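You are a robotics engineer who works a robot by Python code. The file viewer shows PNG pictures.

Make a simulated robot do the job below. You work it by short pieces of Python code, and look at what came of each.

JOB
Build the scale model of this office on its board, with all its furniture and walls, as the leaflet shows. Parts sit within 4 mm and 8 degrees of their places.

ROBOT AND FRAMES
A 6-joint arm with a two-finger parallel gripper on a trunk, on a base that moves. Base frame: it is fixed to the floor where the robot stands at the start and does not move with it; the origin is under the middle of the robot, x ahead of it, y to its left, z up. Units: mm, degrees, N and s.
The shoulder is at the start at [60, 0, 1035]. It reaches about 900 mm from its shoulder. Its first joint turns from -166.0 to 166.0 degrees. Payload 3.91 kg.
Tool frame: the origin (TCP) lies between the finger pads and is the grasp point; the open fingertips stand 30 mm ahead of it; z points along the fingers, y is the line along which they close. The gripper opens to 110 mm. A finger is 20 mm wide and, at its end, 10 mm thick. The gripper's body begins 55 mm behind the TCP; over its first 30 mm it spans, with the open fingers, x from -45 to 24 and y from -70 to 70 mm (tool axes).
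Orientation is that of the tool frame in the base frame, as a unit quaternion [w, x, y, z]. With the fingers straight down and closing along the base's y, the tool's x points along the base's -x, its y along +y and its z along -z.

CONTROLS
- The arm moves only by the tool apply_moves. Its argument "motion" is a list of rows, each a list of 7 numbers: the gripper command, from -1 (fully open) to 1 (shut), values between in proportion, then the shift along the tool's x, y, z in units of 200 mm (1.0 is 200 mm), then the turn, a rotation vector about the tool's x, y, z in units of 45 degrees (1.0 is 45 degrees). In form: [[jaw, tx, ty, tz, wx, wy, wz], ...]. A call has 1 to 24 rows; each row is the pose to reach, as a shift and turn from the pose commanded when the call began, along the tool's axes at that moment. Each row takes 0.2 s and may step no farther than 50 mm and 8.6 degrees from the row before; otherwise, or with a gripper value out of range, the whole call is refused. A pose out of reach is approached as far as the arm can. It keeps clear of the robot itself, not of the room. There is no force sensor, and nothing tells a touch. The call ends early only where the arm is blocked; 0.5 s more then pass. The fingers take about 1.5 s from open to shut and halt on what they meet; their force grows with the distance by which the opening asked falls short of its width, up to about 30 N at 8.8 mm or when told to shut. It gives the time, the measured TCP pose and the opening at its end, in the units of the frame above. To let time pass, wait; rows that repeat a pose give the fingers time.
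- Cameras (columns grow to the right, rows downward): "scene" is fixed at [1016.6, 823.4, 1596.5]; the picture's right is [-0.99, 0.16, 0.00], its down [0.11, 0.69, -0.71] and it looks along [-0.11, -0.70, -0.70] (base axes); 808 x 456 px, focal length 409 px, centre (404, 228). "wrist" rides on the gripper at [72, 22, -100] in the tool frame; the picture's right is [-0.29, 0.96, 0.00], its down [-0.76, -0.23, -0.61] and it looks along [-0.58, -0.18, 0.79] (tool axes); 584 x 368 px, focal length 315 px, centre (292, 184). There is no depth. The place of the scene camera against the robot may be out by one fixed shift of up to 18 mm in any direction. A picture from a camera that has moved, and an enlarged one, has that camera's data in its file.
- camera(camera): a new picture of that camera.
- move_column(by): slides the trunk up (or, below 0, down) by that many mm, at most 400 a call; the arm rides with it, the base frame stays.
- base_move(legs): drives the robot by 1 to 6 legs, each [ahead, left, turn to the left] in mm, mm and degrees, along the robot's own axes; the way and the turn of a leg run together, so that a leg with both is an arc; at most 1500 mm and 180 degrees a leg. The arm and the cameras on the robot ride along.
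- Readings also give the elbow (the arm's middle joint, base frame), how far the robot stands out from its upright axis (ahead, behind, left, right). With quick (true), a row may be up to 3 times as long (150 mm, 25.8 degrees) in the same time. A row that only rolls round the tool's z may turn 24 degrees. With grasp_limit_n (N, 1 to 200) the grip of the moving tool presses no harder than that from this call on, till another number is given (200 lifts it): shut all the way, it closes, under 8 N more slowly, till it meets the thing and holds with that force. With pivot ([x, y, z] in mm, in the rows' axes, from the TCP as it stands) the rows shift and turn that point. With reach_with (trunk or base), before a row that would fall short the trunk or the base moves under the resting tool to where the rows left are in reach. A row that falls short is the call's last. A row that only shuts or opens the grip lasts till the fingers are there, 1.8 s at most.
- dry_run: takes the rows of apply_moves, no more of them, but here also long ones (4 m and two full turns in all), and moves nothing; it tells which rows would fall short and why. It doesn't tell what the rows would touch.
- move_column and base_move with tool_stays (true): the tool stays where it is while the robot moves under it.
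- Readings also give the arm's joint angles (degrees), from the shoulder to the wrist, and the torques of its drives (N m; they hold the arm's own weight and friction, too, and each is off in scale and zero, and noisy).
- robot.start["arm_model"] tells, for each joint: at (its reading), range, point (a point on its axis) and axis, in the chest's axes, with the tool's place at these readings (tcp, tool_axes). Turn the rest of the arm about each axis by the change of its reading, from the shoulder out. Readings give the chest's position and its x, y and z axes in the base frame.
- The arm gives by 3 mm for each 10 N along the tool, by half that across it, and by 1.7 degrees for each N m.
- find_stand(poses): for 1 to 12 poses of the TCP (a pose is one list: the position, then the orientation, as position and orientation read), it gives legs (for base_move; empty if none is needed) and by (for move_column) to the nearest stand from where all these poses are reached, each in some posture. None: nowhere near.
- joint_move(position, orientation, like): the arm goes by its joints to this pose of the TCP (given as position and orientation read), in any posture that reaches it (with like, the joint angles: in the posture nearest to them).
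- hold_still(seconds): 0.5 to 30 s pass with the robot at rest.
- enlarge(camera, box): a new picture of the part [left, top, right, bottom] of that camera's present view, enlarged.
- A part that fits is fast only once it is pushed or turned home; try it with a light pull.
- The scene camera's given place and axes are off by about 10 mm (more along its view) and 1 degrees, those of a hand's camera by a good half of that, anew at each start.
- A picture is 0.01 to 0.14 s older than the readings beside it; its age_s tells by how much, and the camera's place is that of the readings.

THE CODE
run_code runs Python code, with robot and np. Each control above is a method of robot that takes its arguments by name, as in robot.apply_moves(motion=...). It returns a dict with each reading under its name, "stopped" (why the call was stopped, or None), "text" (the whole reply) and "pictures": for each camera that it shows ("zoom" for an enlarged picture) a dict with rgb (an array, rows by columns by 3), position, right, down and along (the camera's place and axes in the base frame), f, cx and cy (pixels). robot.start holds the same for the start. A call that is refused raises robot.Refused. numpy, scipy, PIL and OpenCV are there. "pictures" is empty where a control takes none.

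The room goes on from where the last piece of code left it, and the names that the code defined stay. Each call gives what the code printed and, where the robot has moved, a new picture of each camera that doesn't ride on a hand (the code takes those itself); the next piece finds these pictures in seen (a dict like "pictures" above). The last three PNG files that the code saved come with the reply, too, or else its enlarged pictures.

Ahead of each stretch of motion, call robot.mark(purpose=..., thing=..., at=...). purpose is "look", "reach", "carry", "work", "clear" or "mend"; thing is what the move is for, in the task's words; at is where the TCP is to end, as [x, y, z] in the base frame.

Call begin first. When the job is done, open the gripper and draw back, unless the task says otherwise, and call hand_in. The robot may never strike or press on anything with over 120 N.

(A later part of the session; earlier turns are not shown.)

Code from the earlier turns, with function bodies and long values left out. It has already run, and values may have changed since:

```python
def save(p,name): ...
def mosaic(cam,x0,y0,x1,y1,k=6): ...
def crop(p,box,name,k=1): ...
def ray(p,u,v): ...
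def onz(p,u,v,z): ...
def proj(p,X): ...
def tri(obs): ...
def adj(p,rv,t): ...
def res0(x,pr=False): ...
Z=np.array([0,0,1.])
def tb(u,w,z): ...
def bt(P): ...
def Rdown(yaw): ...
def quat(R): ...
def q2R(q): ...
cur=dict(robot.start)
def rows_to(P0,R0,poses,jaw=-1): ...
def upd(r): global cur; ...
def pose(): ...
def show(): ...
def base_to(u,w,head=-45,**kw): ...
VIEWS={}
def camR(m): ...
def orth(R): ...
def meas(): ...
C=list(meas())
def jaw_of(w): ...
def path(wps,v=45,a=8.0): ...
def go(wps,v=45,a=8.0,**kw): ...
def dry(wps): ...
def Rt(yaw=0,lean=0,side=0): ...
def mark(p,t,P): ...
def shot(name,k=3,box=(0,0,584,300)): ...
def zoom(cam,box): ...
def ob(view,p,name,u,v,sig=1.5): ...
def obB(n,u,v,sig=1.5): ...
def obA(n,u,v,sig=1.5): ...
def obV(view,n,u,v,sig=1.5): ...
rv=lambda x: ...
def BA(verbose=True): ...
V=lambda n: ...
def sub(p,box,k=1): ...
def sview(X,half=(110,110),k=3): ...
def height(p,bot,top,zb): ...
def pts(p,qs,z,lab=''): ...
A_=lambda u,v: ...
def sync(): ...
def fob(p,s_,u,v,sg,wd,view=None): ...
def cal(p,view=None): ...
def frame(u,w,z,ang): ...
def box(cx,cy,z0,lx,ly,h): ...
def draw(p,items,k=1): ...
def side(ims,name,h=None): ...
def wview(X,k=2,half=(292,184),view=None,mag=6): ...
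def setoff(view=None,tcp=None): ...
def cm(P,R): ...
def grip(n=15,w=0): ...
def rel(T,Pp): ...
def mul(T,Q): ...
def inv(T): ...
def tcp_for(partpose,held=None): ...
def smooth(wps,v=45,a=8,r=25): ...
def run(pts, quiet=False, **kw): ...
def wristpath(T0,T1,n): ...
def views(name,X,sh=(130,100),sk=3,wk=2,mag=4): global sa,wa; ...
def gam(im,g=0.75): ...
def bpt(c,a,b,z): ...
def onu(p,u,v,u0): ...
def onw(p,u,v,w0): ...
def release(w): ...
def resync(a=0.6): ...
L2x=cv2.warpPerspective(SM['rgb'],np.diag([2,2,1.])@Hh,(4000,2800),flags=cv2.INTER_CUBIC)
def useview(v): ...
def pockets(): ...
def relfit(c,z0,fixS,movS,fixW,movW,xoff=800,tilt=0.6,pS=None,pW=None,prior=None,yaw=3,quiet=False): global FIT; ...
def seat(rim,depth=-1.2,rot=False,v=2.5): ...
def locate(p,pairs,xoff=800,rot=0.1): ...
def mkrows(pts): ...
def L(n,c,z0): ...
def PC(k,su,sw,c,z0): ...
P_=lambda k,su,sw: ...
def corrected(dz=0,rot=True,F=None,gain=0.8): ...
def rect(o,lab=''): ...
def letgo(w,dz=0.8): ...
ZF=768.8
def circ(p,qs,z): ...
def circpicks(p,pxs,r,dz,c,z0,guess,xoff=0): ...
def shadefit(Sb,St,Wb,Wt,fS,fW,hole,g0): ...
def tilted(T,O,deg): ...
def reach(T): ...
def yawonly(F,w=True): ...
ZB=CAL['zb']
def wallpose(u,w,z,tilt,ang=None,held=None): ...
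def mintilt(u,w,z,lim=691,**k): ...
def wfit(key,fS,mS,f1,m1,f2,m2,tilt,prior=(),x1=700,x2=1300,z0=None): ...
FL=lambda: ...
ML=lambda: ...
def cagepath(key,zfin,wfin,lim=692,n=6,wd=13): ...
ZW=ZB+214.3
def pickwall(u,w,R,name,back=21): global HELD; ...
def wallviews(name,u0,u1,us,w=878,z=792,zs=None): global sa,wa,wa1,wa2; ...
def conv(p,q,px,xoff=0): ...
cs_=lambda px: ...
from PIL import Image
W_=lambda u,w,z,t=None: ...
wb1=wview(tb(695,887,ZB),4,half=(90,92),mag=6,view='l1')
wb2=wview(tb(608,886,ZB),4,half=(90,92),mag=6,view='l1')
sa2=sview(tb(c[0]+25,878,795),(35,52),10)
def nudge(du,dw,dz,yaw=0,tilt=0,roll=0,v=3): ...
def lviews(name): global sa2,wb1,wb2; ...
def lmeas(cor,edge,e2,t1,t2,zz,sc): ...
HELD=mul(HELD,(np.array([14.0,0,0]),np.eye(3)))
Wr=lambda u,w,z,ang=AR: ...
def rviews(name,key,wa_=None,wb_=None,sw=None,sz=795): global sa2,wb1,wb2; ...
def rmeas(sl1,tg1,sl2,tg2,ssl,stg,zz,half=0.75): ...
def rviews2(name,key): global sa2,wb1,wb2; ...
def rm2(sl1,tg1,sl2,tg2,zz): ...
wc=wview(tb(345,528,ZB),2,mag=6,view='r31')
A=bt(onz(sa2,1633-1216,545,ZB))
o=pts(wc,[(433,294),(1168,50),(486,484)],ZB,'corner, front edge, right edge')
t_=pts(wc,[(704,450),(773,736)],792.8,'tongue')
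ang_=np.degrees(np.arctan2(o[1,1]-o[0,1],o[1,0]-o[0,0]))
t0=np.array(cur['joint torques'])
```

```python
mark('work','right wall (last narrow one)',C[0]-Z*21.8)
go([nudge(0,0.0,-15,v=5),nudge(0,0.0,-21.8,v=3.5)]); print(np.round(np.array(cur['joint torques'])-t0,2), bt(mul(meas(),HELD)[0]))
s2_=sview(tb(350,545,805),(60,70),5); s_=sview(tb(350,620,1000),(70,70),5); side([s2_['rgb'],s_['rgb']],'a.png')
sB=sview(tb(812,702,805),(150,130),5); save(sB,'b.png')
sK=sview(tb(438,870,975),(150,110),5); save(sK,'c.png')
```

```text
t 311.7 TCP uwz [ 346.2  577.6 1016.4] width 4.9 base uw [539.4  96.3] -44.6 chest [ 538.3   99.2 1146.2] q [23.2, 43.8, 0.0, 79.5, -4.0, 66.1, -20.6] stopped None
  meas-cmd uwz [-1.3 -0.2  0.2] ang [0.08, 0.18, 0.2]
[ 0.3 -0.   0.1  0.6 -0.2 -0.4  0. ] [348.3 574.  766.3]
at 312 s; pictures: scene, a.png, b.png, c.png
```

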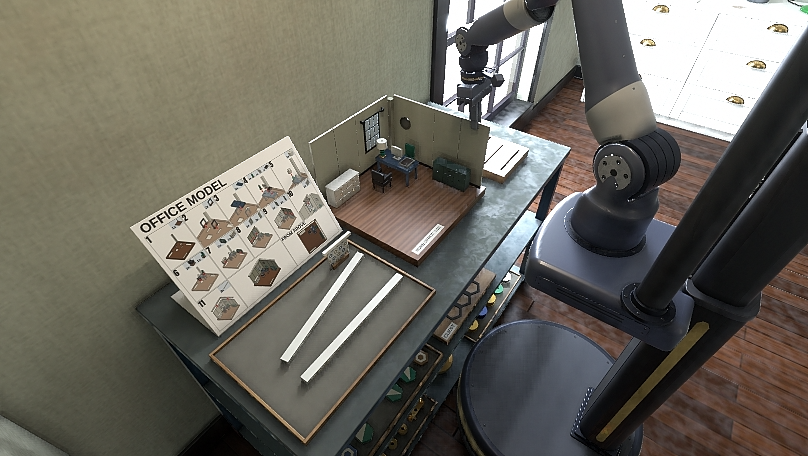

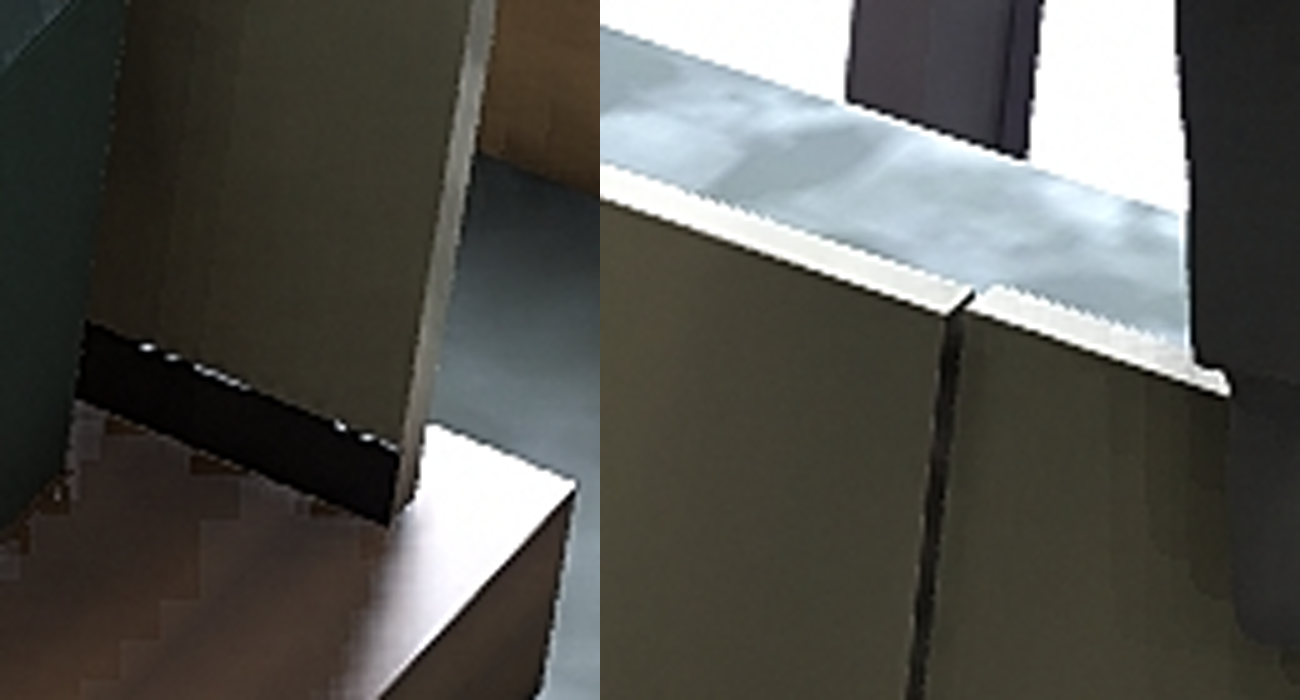

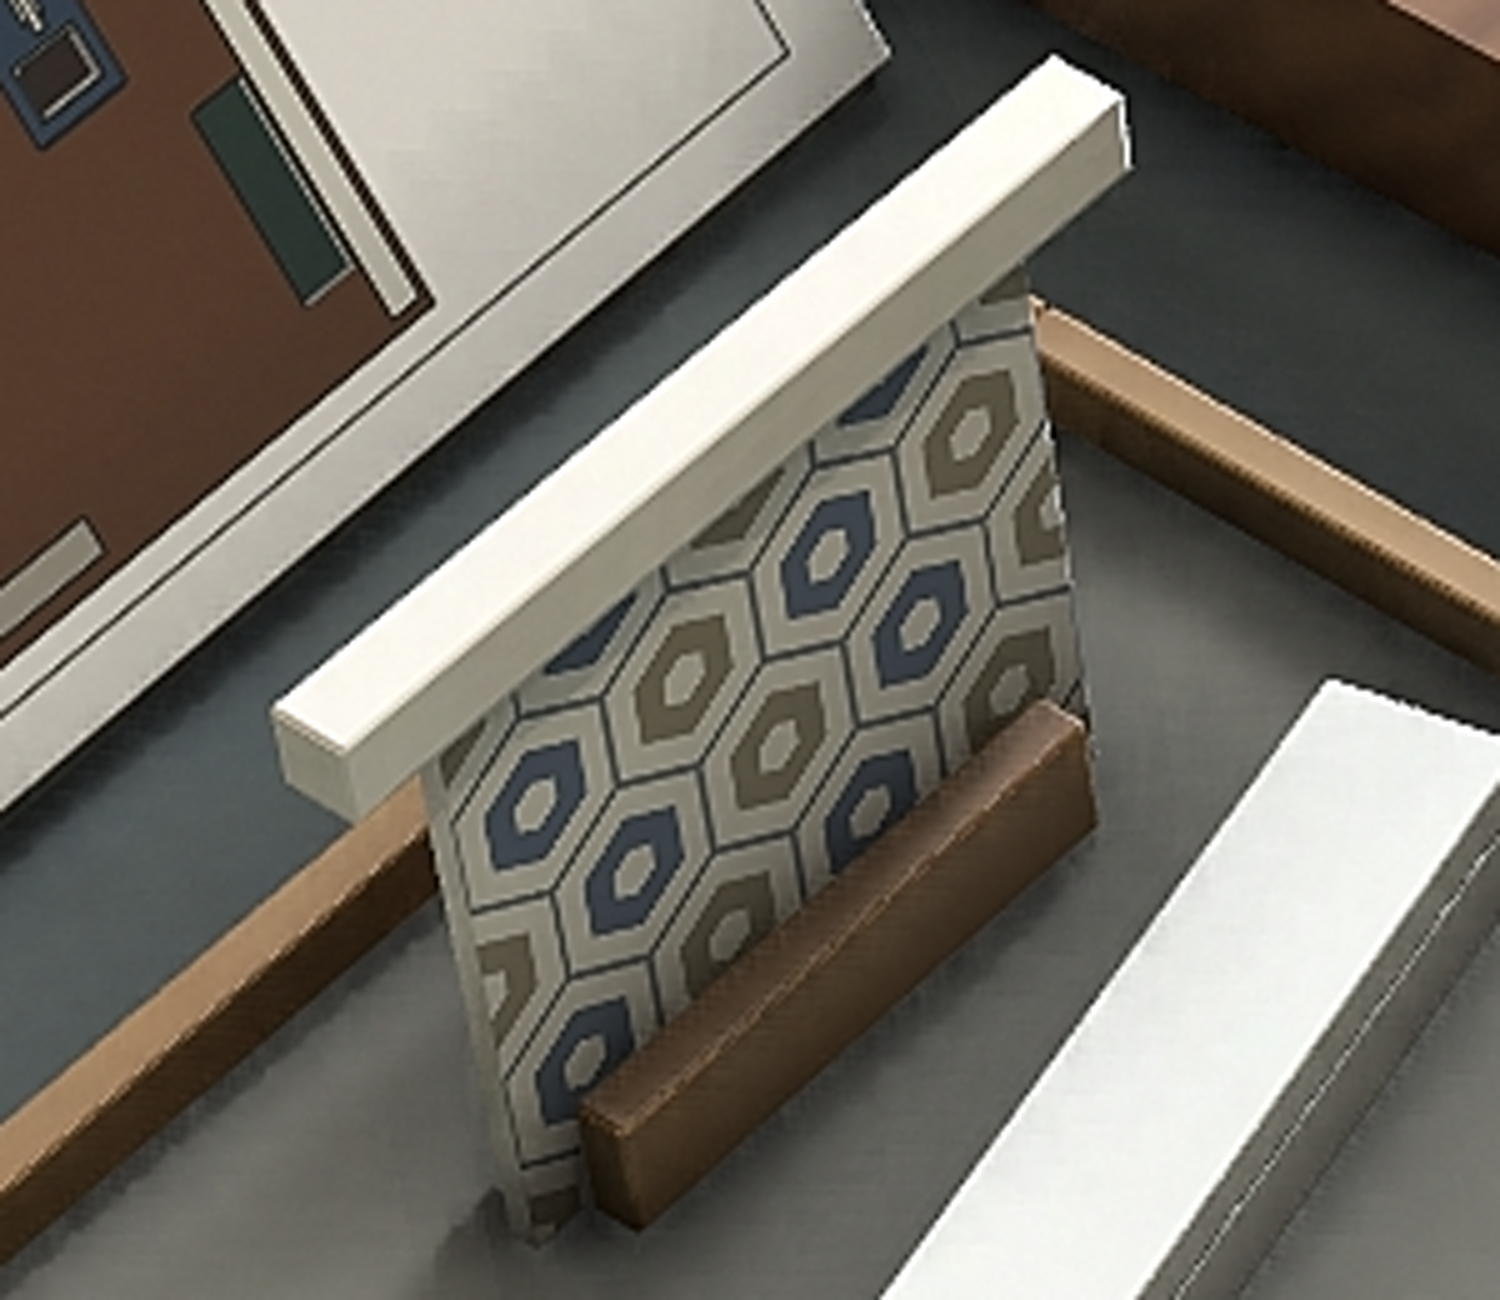

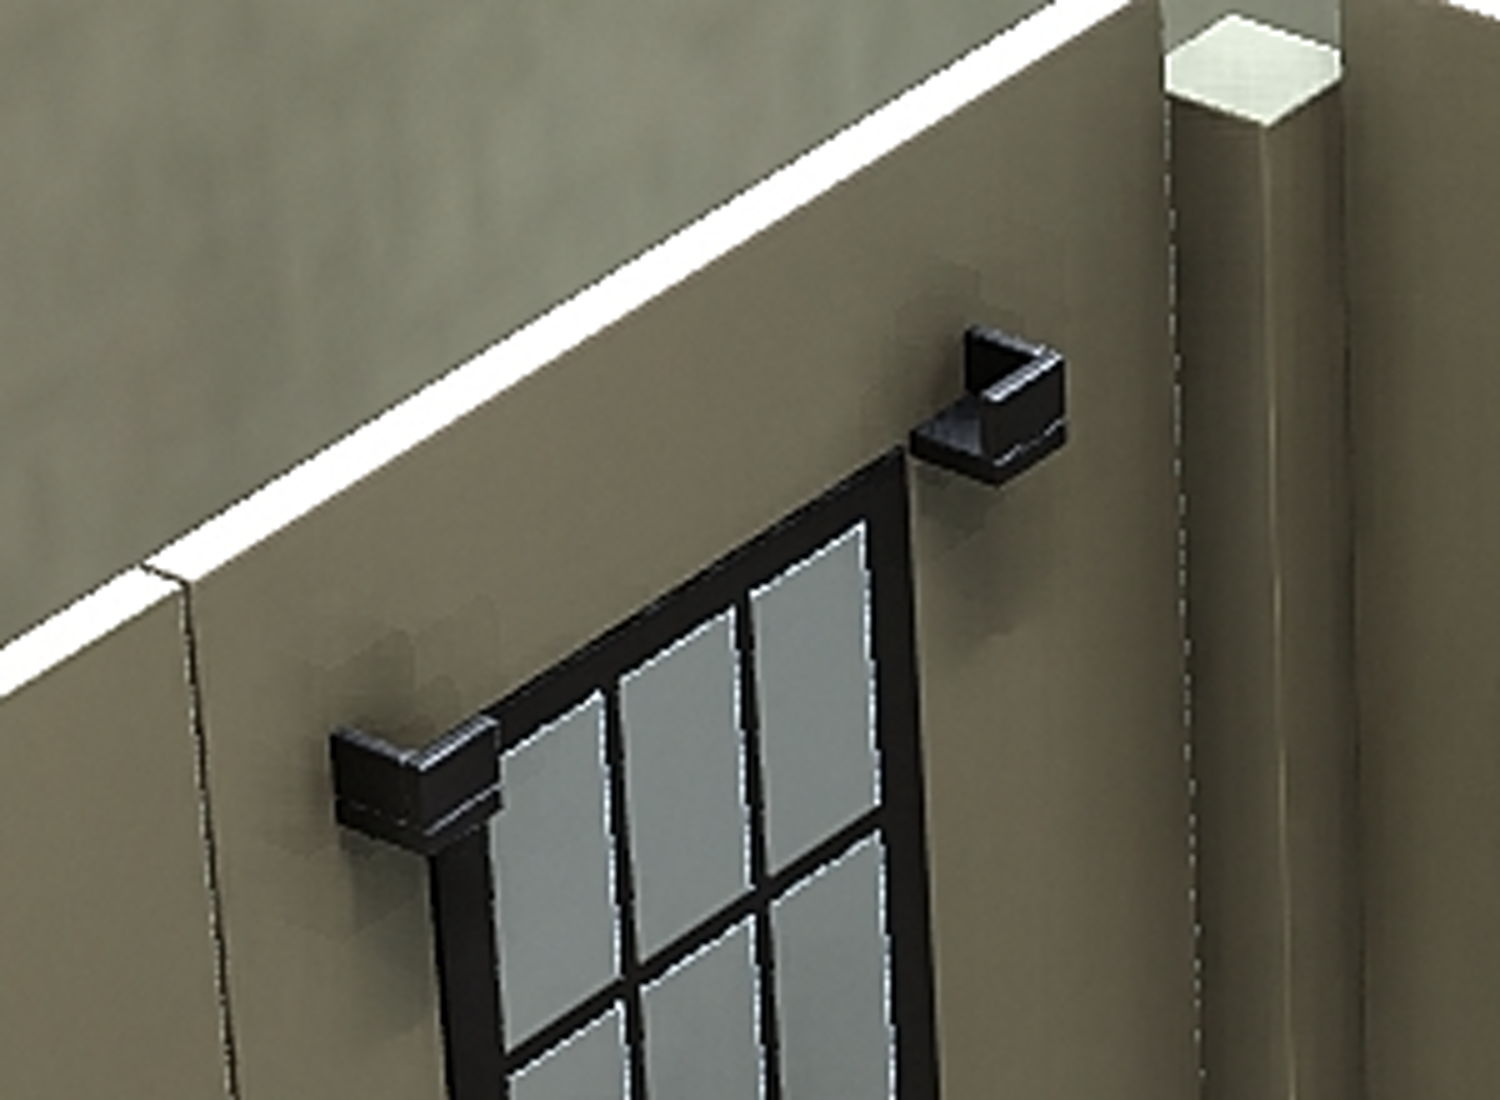

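```python
print('wall top front',[bt(onz(sK,x,y,ZW)) for x,y in [(190,585),(1135,0),(700,268)]])
wf_=876.0
for nm,px in (('R end wall top at wall',(968,328)),('R floor top inner at wall',(910,432)),('R floor bottom inner at wall',(911,453)),('L top outer at wall',(332,736)),('L bottom outer at wall',(338,820)),('window top R',(903,445))):
    print(nm,bt(onw(sK,*px,wf_)))
zt_=bt(onw(sK,332,736,wf_))[2]; zb_=bt(onw(sK,338,820,wf_))[2]
pts(sK,[(415,771),(497,724),(483,716),(407,752),(345,728),(990,404),(1063,362),(980,395),(1040,355),(982,324)],zt_,'tops')
pts(sK,[(425,855),(503,812),(997,486),(1067,440)],zb_,'bottoms')
print('blind')
print(height(sB,(537,1243),(440,770),ZF))
print(height(sB,(641,1229),(628,1135),ZF), height(sB,(1098,822),(1083,722),ZF))
for zz in (834,836,838): pts(sB,[(273,711),(343,752),(1122,96),(1053,55)],zz,'rod top')
pts(sB,[(537,1243),(513,1228)],ZF,'sheet foot')
```

```text
wall top front [array([ 514.6,  875.5, 1004. ]), array([ 366.5,  875.3, 1004. ]), array([ 437.1,  875.6, 1004. ])]
R end wall top at wall [395.1 876.  979.6]
R floor top inner at wall [405.3 876.  972.4]
R floor bottom inner at wall [405.3 876.  970.1]
L top outer at wall [496.1 876.  979.4]
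L bottom outer at wall [496.3 876.  970.3]
window top R [406.5 876.  971.5]
tops [[496.6, 865.0, 979.4], [485.0, 864.3, 979.4], [484.6, 866.4, 979.4], [494.3, 868.0, 979.4], [494.2, 876.0, 979.4], [406.2, 864.5, 979.4], [394.9, 863.9, 979.4], [405.3, 866.5, 979.4], [395.1, 866.7, 979.4], [393.3, 875.6, 979.4]]
bottoms [[496.6, 864.7, 970.3], [485.8, 863.7, 970.3], [406.1, 864.2, 970.3], [394.3, 864.3, 970.3]]
blind
(array([851.8, 696.2, 768.8]), array([852. , 696.4, 829.4]))
(array([845.4, 689.9, 768.8]), array([845.1, 689.7, 781.1])) (array([786.6, 689. , 768.8]), array([786.7, 689. , 782. ]))
rod top [[857.9, 708.9, 834.0], [857.9, 700.9, 834.0], [761.9, 699.4, 834.0], [761.5, 707.7, 834.0]]
rod top [[859.1, 707.3, 836.0], [859.1, 699.4, 836.0], [763.3, 697.9, 836.0], [763.0, 706.2, 836.0]]
rod top [[860.2, 705.8, 838.0], [860.2, 697.9, 838.0], [764.8, 696.4, 838.0], [764.4, 704.7, 838.0]]
sheet foot [[851.8, 696.2, 768.8], [851.8, 699.1, 768.8]]
at 312 s; pictures: none, as the robot has not moved
```

```python
for k_,v_ in VIEWS.items():
    if 'rgb' in v_:
        q=cal(v_,k_); uv=proj(q,[tb(765,702,836),tb(858,702,836)]); print(k_,bt(v_['tcp'][0]),v_['rgb'].shape,uv.round().tolist())
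Image.fromarray(L2x[1050:1850,3150:3920]).resize((1155,1200),Image.LANCZOS).save('a.png')
Image.fromarray(np.hstack([L2x[1920:2420,1450:1950],L2x[1920:2420,3050:3550]])).resize((1900,950),Image.LANCZOS).save('b.png')
```

```text
v1 [ 285.4  279.2 1065.1] (900, 1752, 3) [[2082.0, 674.0], [2321.0, 630.0]]
v0 [ -43.6  395.4 1064.2] (1104, 1752, 3) [[1627.0, 1059.0], [1704.0, 1085.0]]
v2 [ 510.6  619.7 1030.6] (900, 1752, 3) [[1762.0, 177.0], [2133.0, 81.0]]
v3 [740.8 488.5 914. ] (900, 1752, 3) [[-5.0, 537.0], [288.0, 704.0]]
v4 [892.  710.  906.8] (900, 1752, 3) [[438.0, -629.0], [819.0, 137.0]]
v5 [1121.3  504.2  878.6] (900, 1752, 3) [[18874.0, 16094.0], [-5570.0, -3857.0]]
v14 [ 165.8  522.4 1053.6] (900, 1752, 3) [[887.0, 1350.0], [926.0, 1433.0]]
n1 [ 180.   643.  1049.9] (1104, 1752, 3) [[400.0, -3353.0], [116.0, -4842.0]]
l1w [ 641.7  859.6 1044.1] (1040, 1000, 3) [[-479.0, 169.0], [-664.0, -275.0]]
c1 [ 149.   583.4 1052.4] (900, 1752, 3) [[976.0, 1210.0], [1006.0, 1277.0]]
c2w [ 347.2  775.4 1046.7] (780, 810, 3) [[2255.0, -699.0], [2882.0, -923.0]]
n2 [ 110.9  644.5 1052.3] (900, 1752, 3) [[1087.0, 1269.0], [1111.0, 1338.0]]
n4 [ 111.3  690.2 1051.2] (900, 1752, 3) [[1159.0, 1273.0], [1180.0, 1344.0]]
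at 312 s; pictures: a.png, b.png
```

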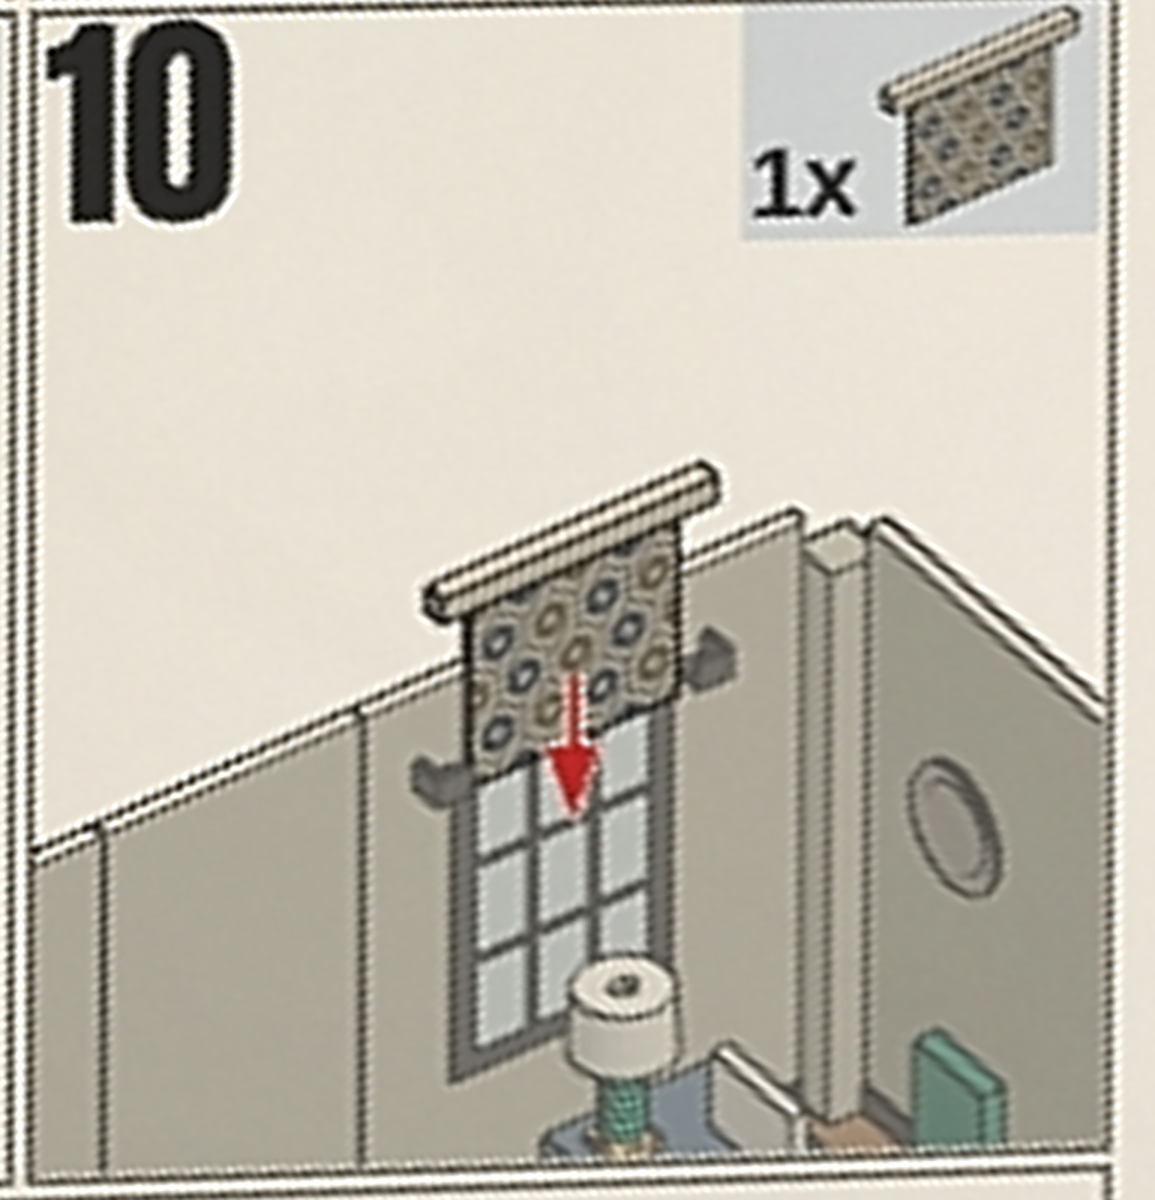

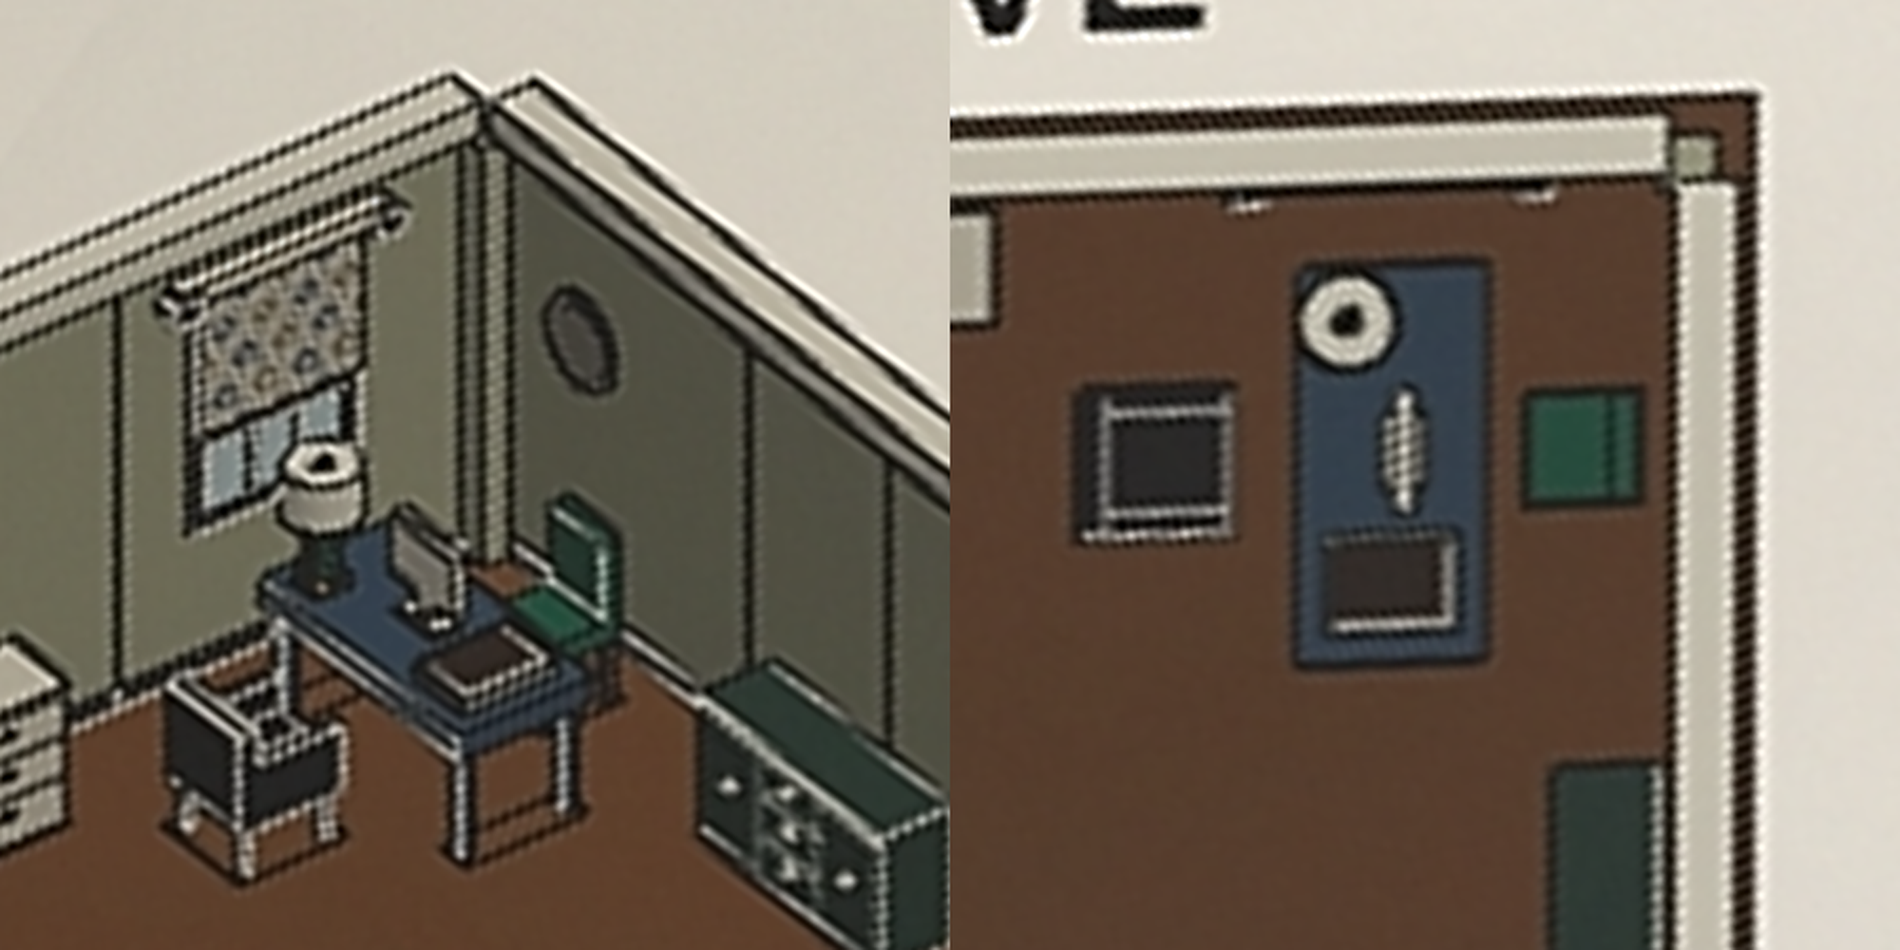

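```python
q=cal(VIEWS['v3'],'v3'); v3c=sub(q,[0,400,400,760],4); save(v3c,'a.png')
for zz in (839,840,841,842): pts(sB,[(273,711),(343,752),(1122,96),(1053,55)],zz,'rod top')
print([bt(onu(sB,x,y,861.8)) for x,y in [(273,711),(343,752),(355,820),(285,778),(421,768),(440,778)]])
```

```text
rod top [[860.8, 705.1, 839.0], [860.8, 697.2, 839.0], [765.5, 695.7, 839.0], [765.1, 703.9, 839.0]]
rod top [[861.4, 704.3, 840.0], [861.4, 696.4, 840.0], [766.2, 694.9, 840.0], [765.8, 703.2, 840.0]]
rod top [[862.0, 703.5, 841.0], [862.0, 695.7, 841.0], [766.9, 694.2, 841.0], [766.5, 702.4, 841.0]]
rod top [[862.6, 702.8, 842.0], [862.6, 694.9, 842.0], [767.6, 693.4, 842.0], [767.3, 701.6, 842.0]]
[array([861.8, 703.8, 840.6]), array([861.8, 695.9, 840.6]), array([861.8, 696.2, 832.2]), array([861.8, 704.1, 832.3]), array([861.8, 686.4, 844.7]), array([861.8, 684.3, 844.9])]
at 312 s; pictures: a.png
```

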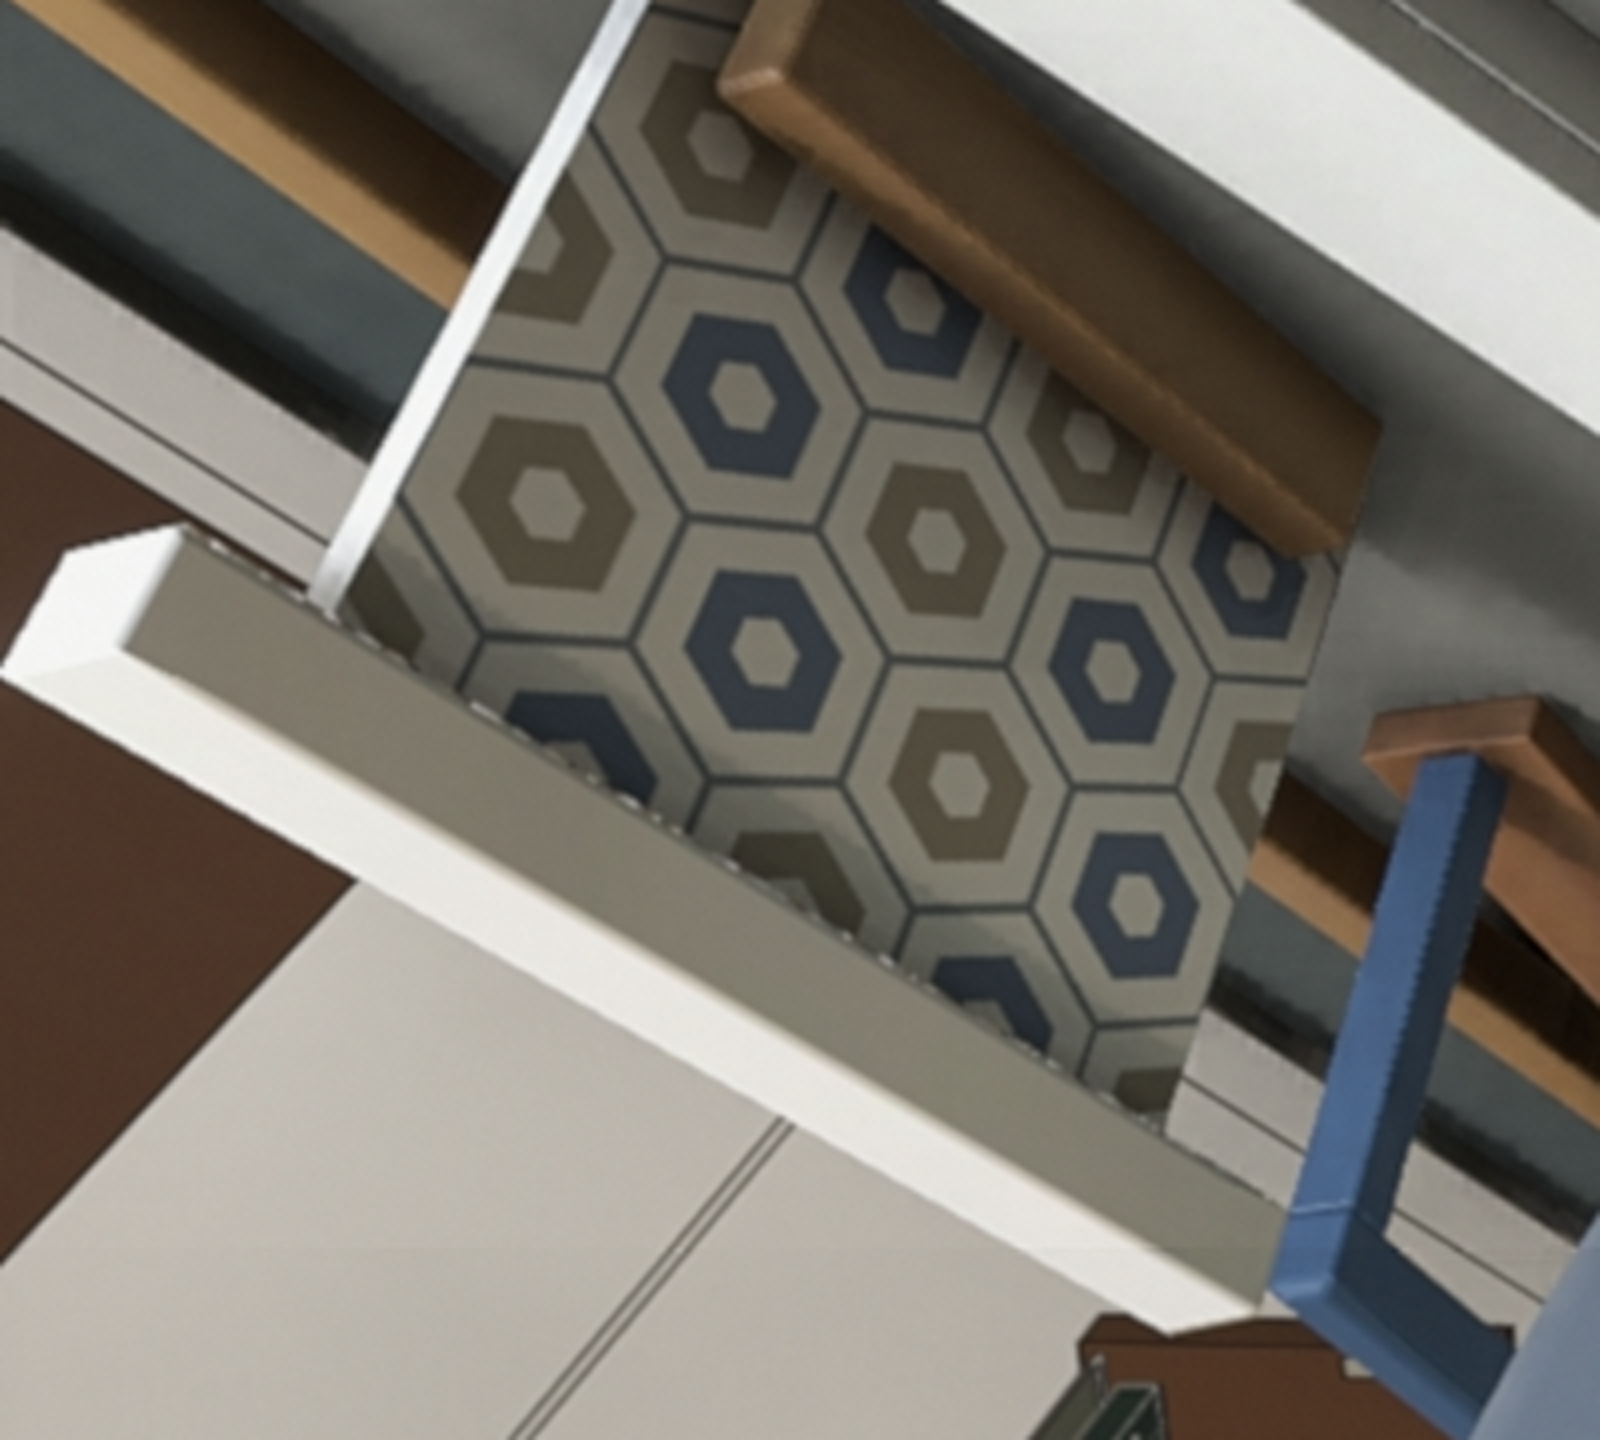

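```python
for nm,a_,b_ in (('-u top back',(1053,55),(-2,670)),('-u top front',(1122,96),(122,650)),('-u bottom front',(1131,166),(186,527)),('+u top back',(273,711),(1168,1333)),('+u top front',(343,752),(1262,1308)),('hex centre',(773,748),(938,540)),('hex2',(535,808),(1136,905)),('hex3',(972,432),(547,503))):
    X,r_=tri([(sB,*a_),(v3c,*b_)]); print(nm,bt(X).round(1),r_)
```

```text
-u top back [768.2 700.7 843.2] [0.07, 0.07]
-u top front [768.8 692.2 843.5] [0.04, 0.04]
-u bottom front [768.6 692.4 834.6] [0.19, 0.19]
+u top back [863.2 702.  843.5] [0.36, 0.36]
+u top front [863.3 694.  843.2] [0.02, 0.02]
hex centre [816.2 696.2 800.3] [0.01, 0.01]
hex2 [843.  696.4 817. ] [0.25, 0.25]
hex3 [788.8 695.3 817. ] [0.01, 0.01]
at 312 s; pictures: none, as the robot has not moved
```

```python
P1=C[0]+Z*38+tb(0,2,0)
mark('clear','right wall (last narrow one)',P1)
release(26)
go([(P1,C[1],26,14)],quiet=True)
RBl=Rt(-0.95,7.5); tipB=tb(816.0,690.8,838.2); Ph=tipB-(30+20)*RBl[:,2]
mark('reach','blind',Ph)
go(smooth([(tb(470,605,1058),Rt(-0.5,-5),50),(Ph-RBl[:,2]*35+tb(-15,0,0),RBl,110),(Ph,RBl,110,14)],r=30),v=42)
m=shot('b1',k=3,box=(0,0,584,300)); save(m,'a.png')
sB2=sview(tb(816,697,845),(170,130),4); save(sB2,'b.png')
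```

```text
width 26.2
t 317.1 TCP uwz [817.6 685.5 886.6] width 109.3 base uw [539.4  96.3] -44.6 chest [ 539.    98.6 1146.7] q [-28.9, 66.8, 0.0, 60.4, -5.1, 46.6, 33.4] stopped None
  meas-cmd uwz [ 1.5  1.1 -1.8] ang [0.14, -0.11, 0.01]
at 317 s; pictures: scene, a.png, b.png
```

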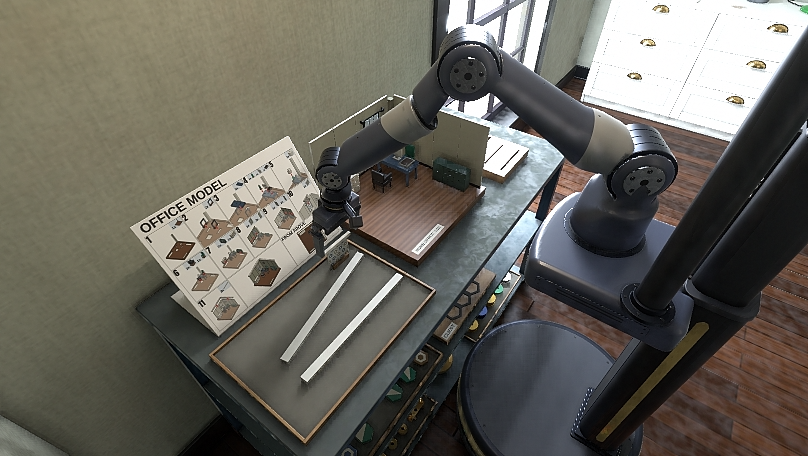

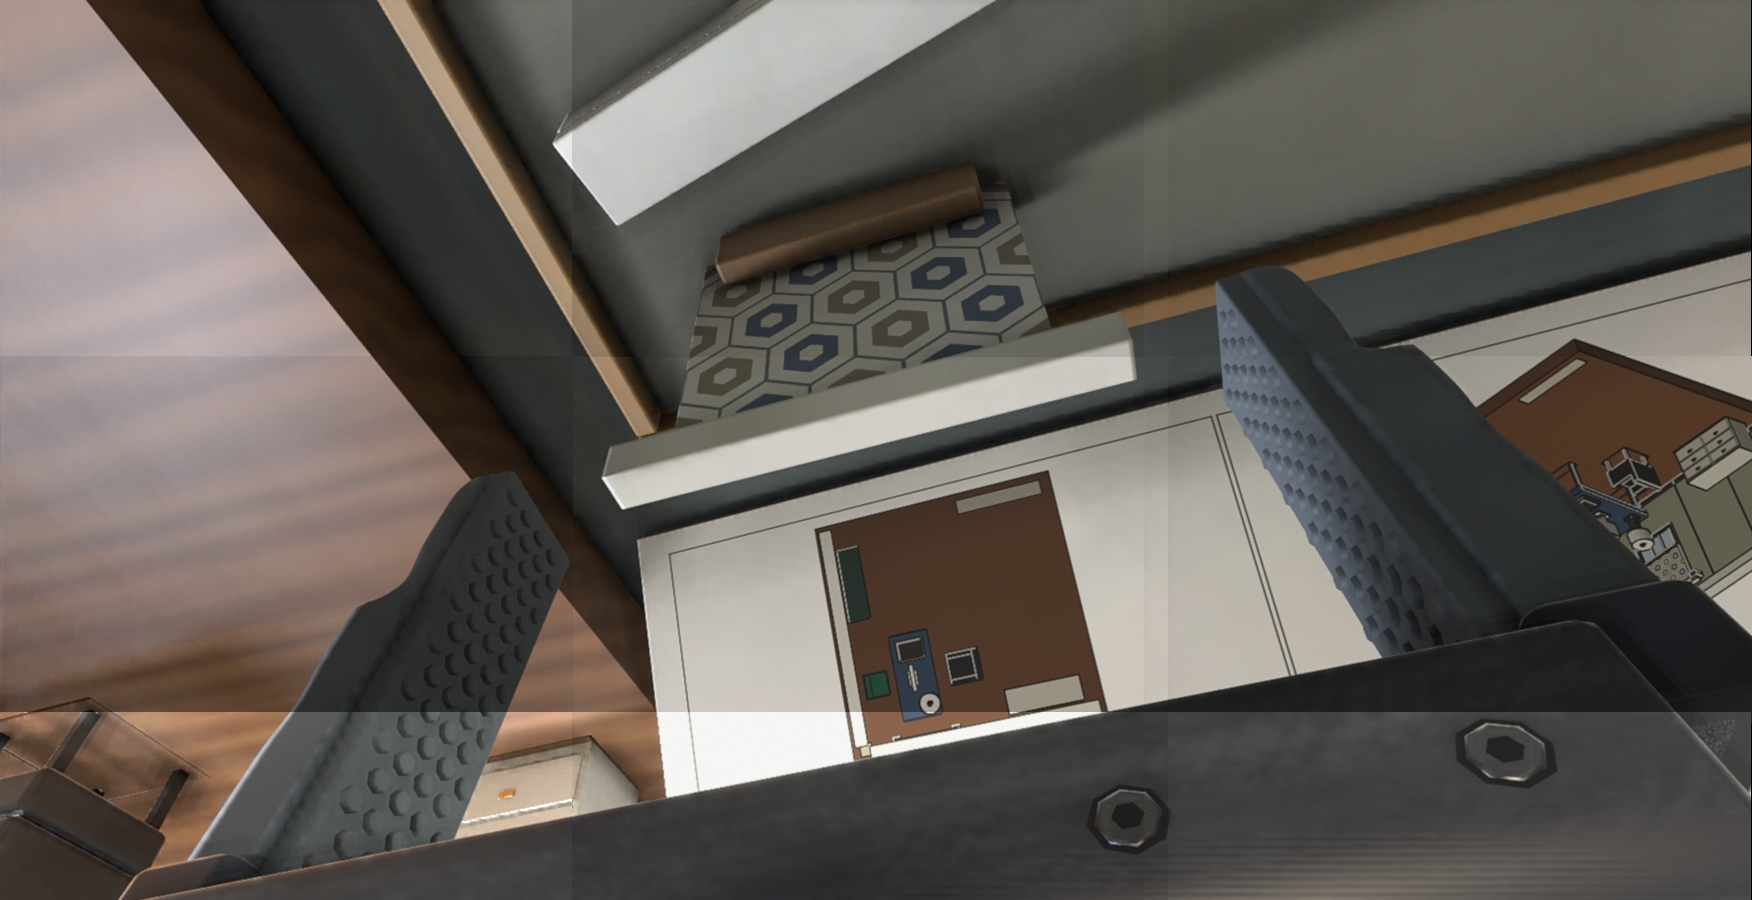

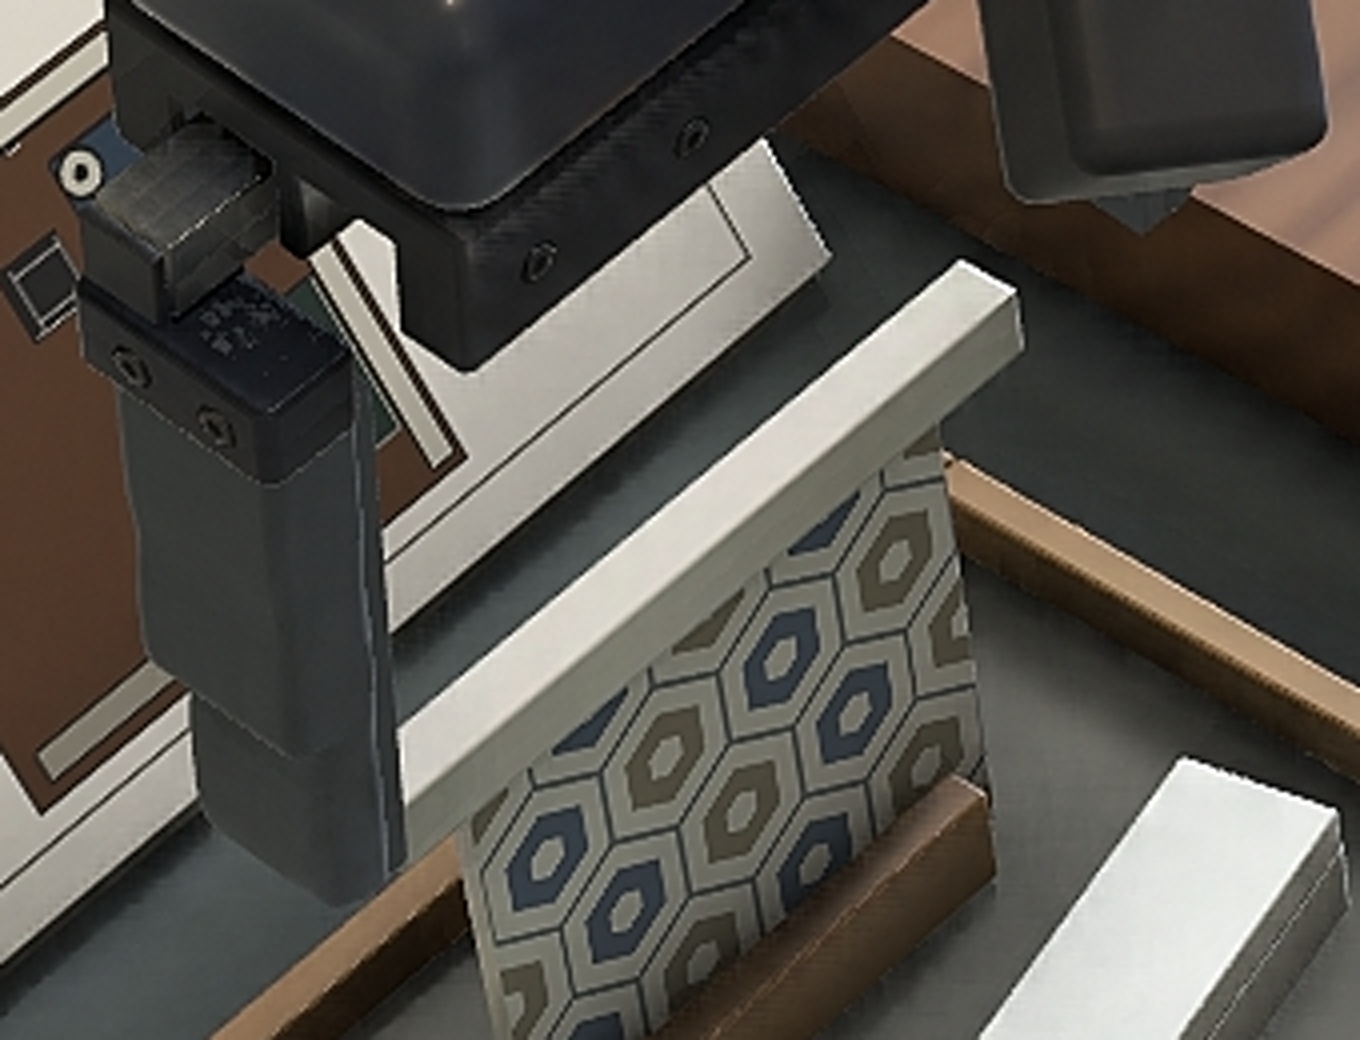

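```python
mc=cal(m); Tm=m['tcp']
for nm,a_,b_ in (('-u top back',(1053,55),(624,509)),('-u top front',(1122,96),(603,477)),('-u bottom front',(1131,166),(609,446)),('+u top back',(273,711),(1136,380)),('+u top front',(343,752),(1130,335)),('hex centre',(773,748),(853,297))):
    X,r_=tri([(sB,*a_),(mc,*b_)]); print(nm,bt(X).round(1),r_,'tool',(Tm[1].T@(X-Tm[0])).round(1))
def ony(p,px,y0,T):
    o,d=ray(p,*px); n=T[1][:,1]; X=o+d*((T[0]+n*y0-o)@n)/(d@n); return T[1].T@(X-T[0])
for px,y0 in (((515,473),-54.65),((569,562),-54.65),((1216,283),54.65),((1223,392),54.65)): print(ony(mc,px,y0,Tm).round(1), proj(mc,[Tm[0]+Tm[1]@np.array([s_*10,y0,30]) for s_ in (1,-1)]).round().tolist())
print(proj(sB2,[Tm[0]+Tm[1]@np.array([x_,y_,30]) for x_,y_ in ((10,54.65),(10,64.65),(-10,64.65),(10,-54.65))]).round().tolist())
```

```text
-u top back [768.6 700.3 843.9] [0.13, 0.13] tool [-10.3 -48.7  43.9]
-u top front [767.3 694.  841.5] [0.13, 0.13] tool [ -3.6 -50.1  45.5]
-u bottom front [766.9 694.1 832.4] [0.11, 0.11] tool [ -2.6 -50.5  54.5]
+u top back [862.5 703.1 842. ] [0.29, 0.29] tool [-11.3  45.2  45.8]
+u top front [862.6 694.7 841.8] [0.26, 0.26] tool [-2.9 45.2 44.8]
hex centre [814.7 697.9 797.8] [0.11, 0.11] tool [-1.2 -2.6 89. ]
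[  9.8 -54.6  28.8] [[517.0, 468.0], [575.0, 561.0]]
[ -8.8 -54.7  28.3] [[517.0, 468.0], [575.0, 561.0]]
[11.7 54.6 25.9] [[1209.0, 283.0], [1219.0, 403.0]]
[-6.1 54.6 26.8] [[1209.0, 283.0], [1219.0, 403.0]]
[[415.0, 850.0], [344.0, 910.0], [199.0, 806.0], [1140.0, 236.0]]
at 317 s; pictures: none, as the robot has not moved
```

```python
Pg=C[0]+C[1]@np.array([0,-2.0,19.9]); mark('reach','blind',Pg)
go([(Pg-C[1][:,2]*6,C[1],106,7),(Pg,C[1],104,3)])
def bviews(name,X1,X2):
    global wb1,wb2,sa2
    VIEWS[name]=dict(tcp=meas())
    wb1=wview(X1,2,half=(146,184),mag=6,view=name); wb2=wview(X2,2,half=(146,184),mag=6,view=name); sa2=sview(X1,(58,61),6)
    side([gam(wb1['rgb'],0.6),gam(wb2['rgb'],0.6),gam(sa2['rgb'],0.6)],'a.png'); print([x['rgb'].shape[1] for x in (wb1,wb2,sa2)])
bviews('b2',tb(767,696,841),tb(863,697,841))
```

```text
t 319.1 TCP uwz [815.7 686.  867.8] width 103.6 base uw [539.4  96.3] -44.6 chest [ 539.    98.6 1146.7] q [-28.6, 68.8, 0.0, 59.9, -5.3, 44.9, 33.3] stopped None
  meas-cmd uwz [ 0.7 -1.2 -0.4] ang [0.08, -0.1, 0.03]
[584, 584, 696]
at 319 s; pictures: scene, a.png
```

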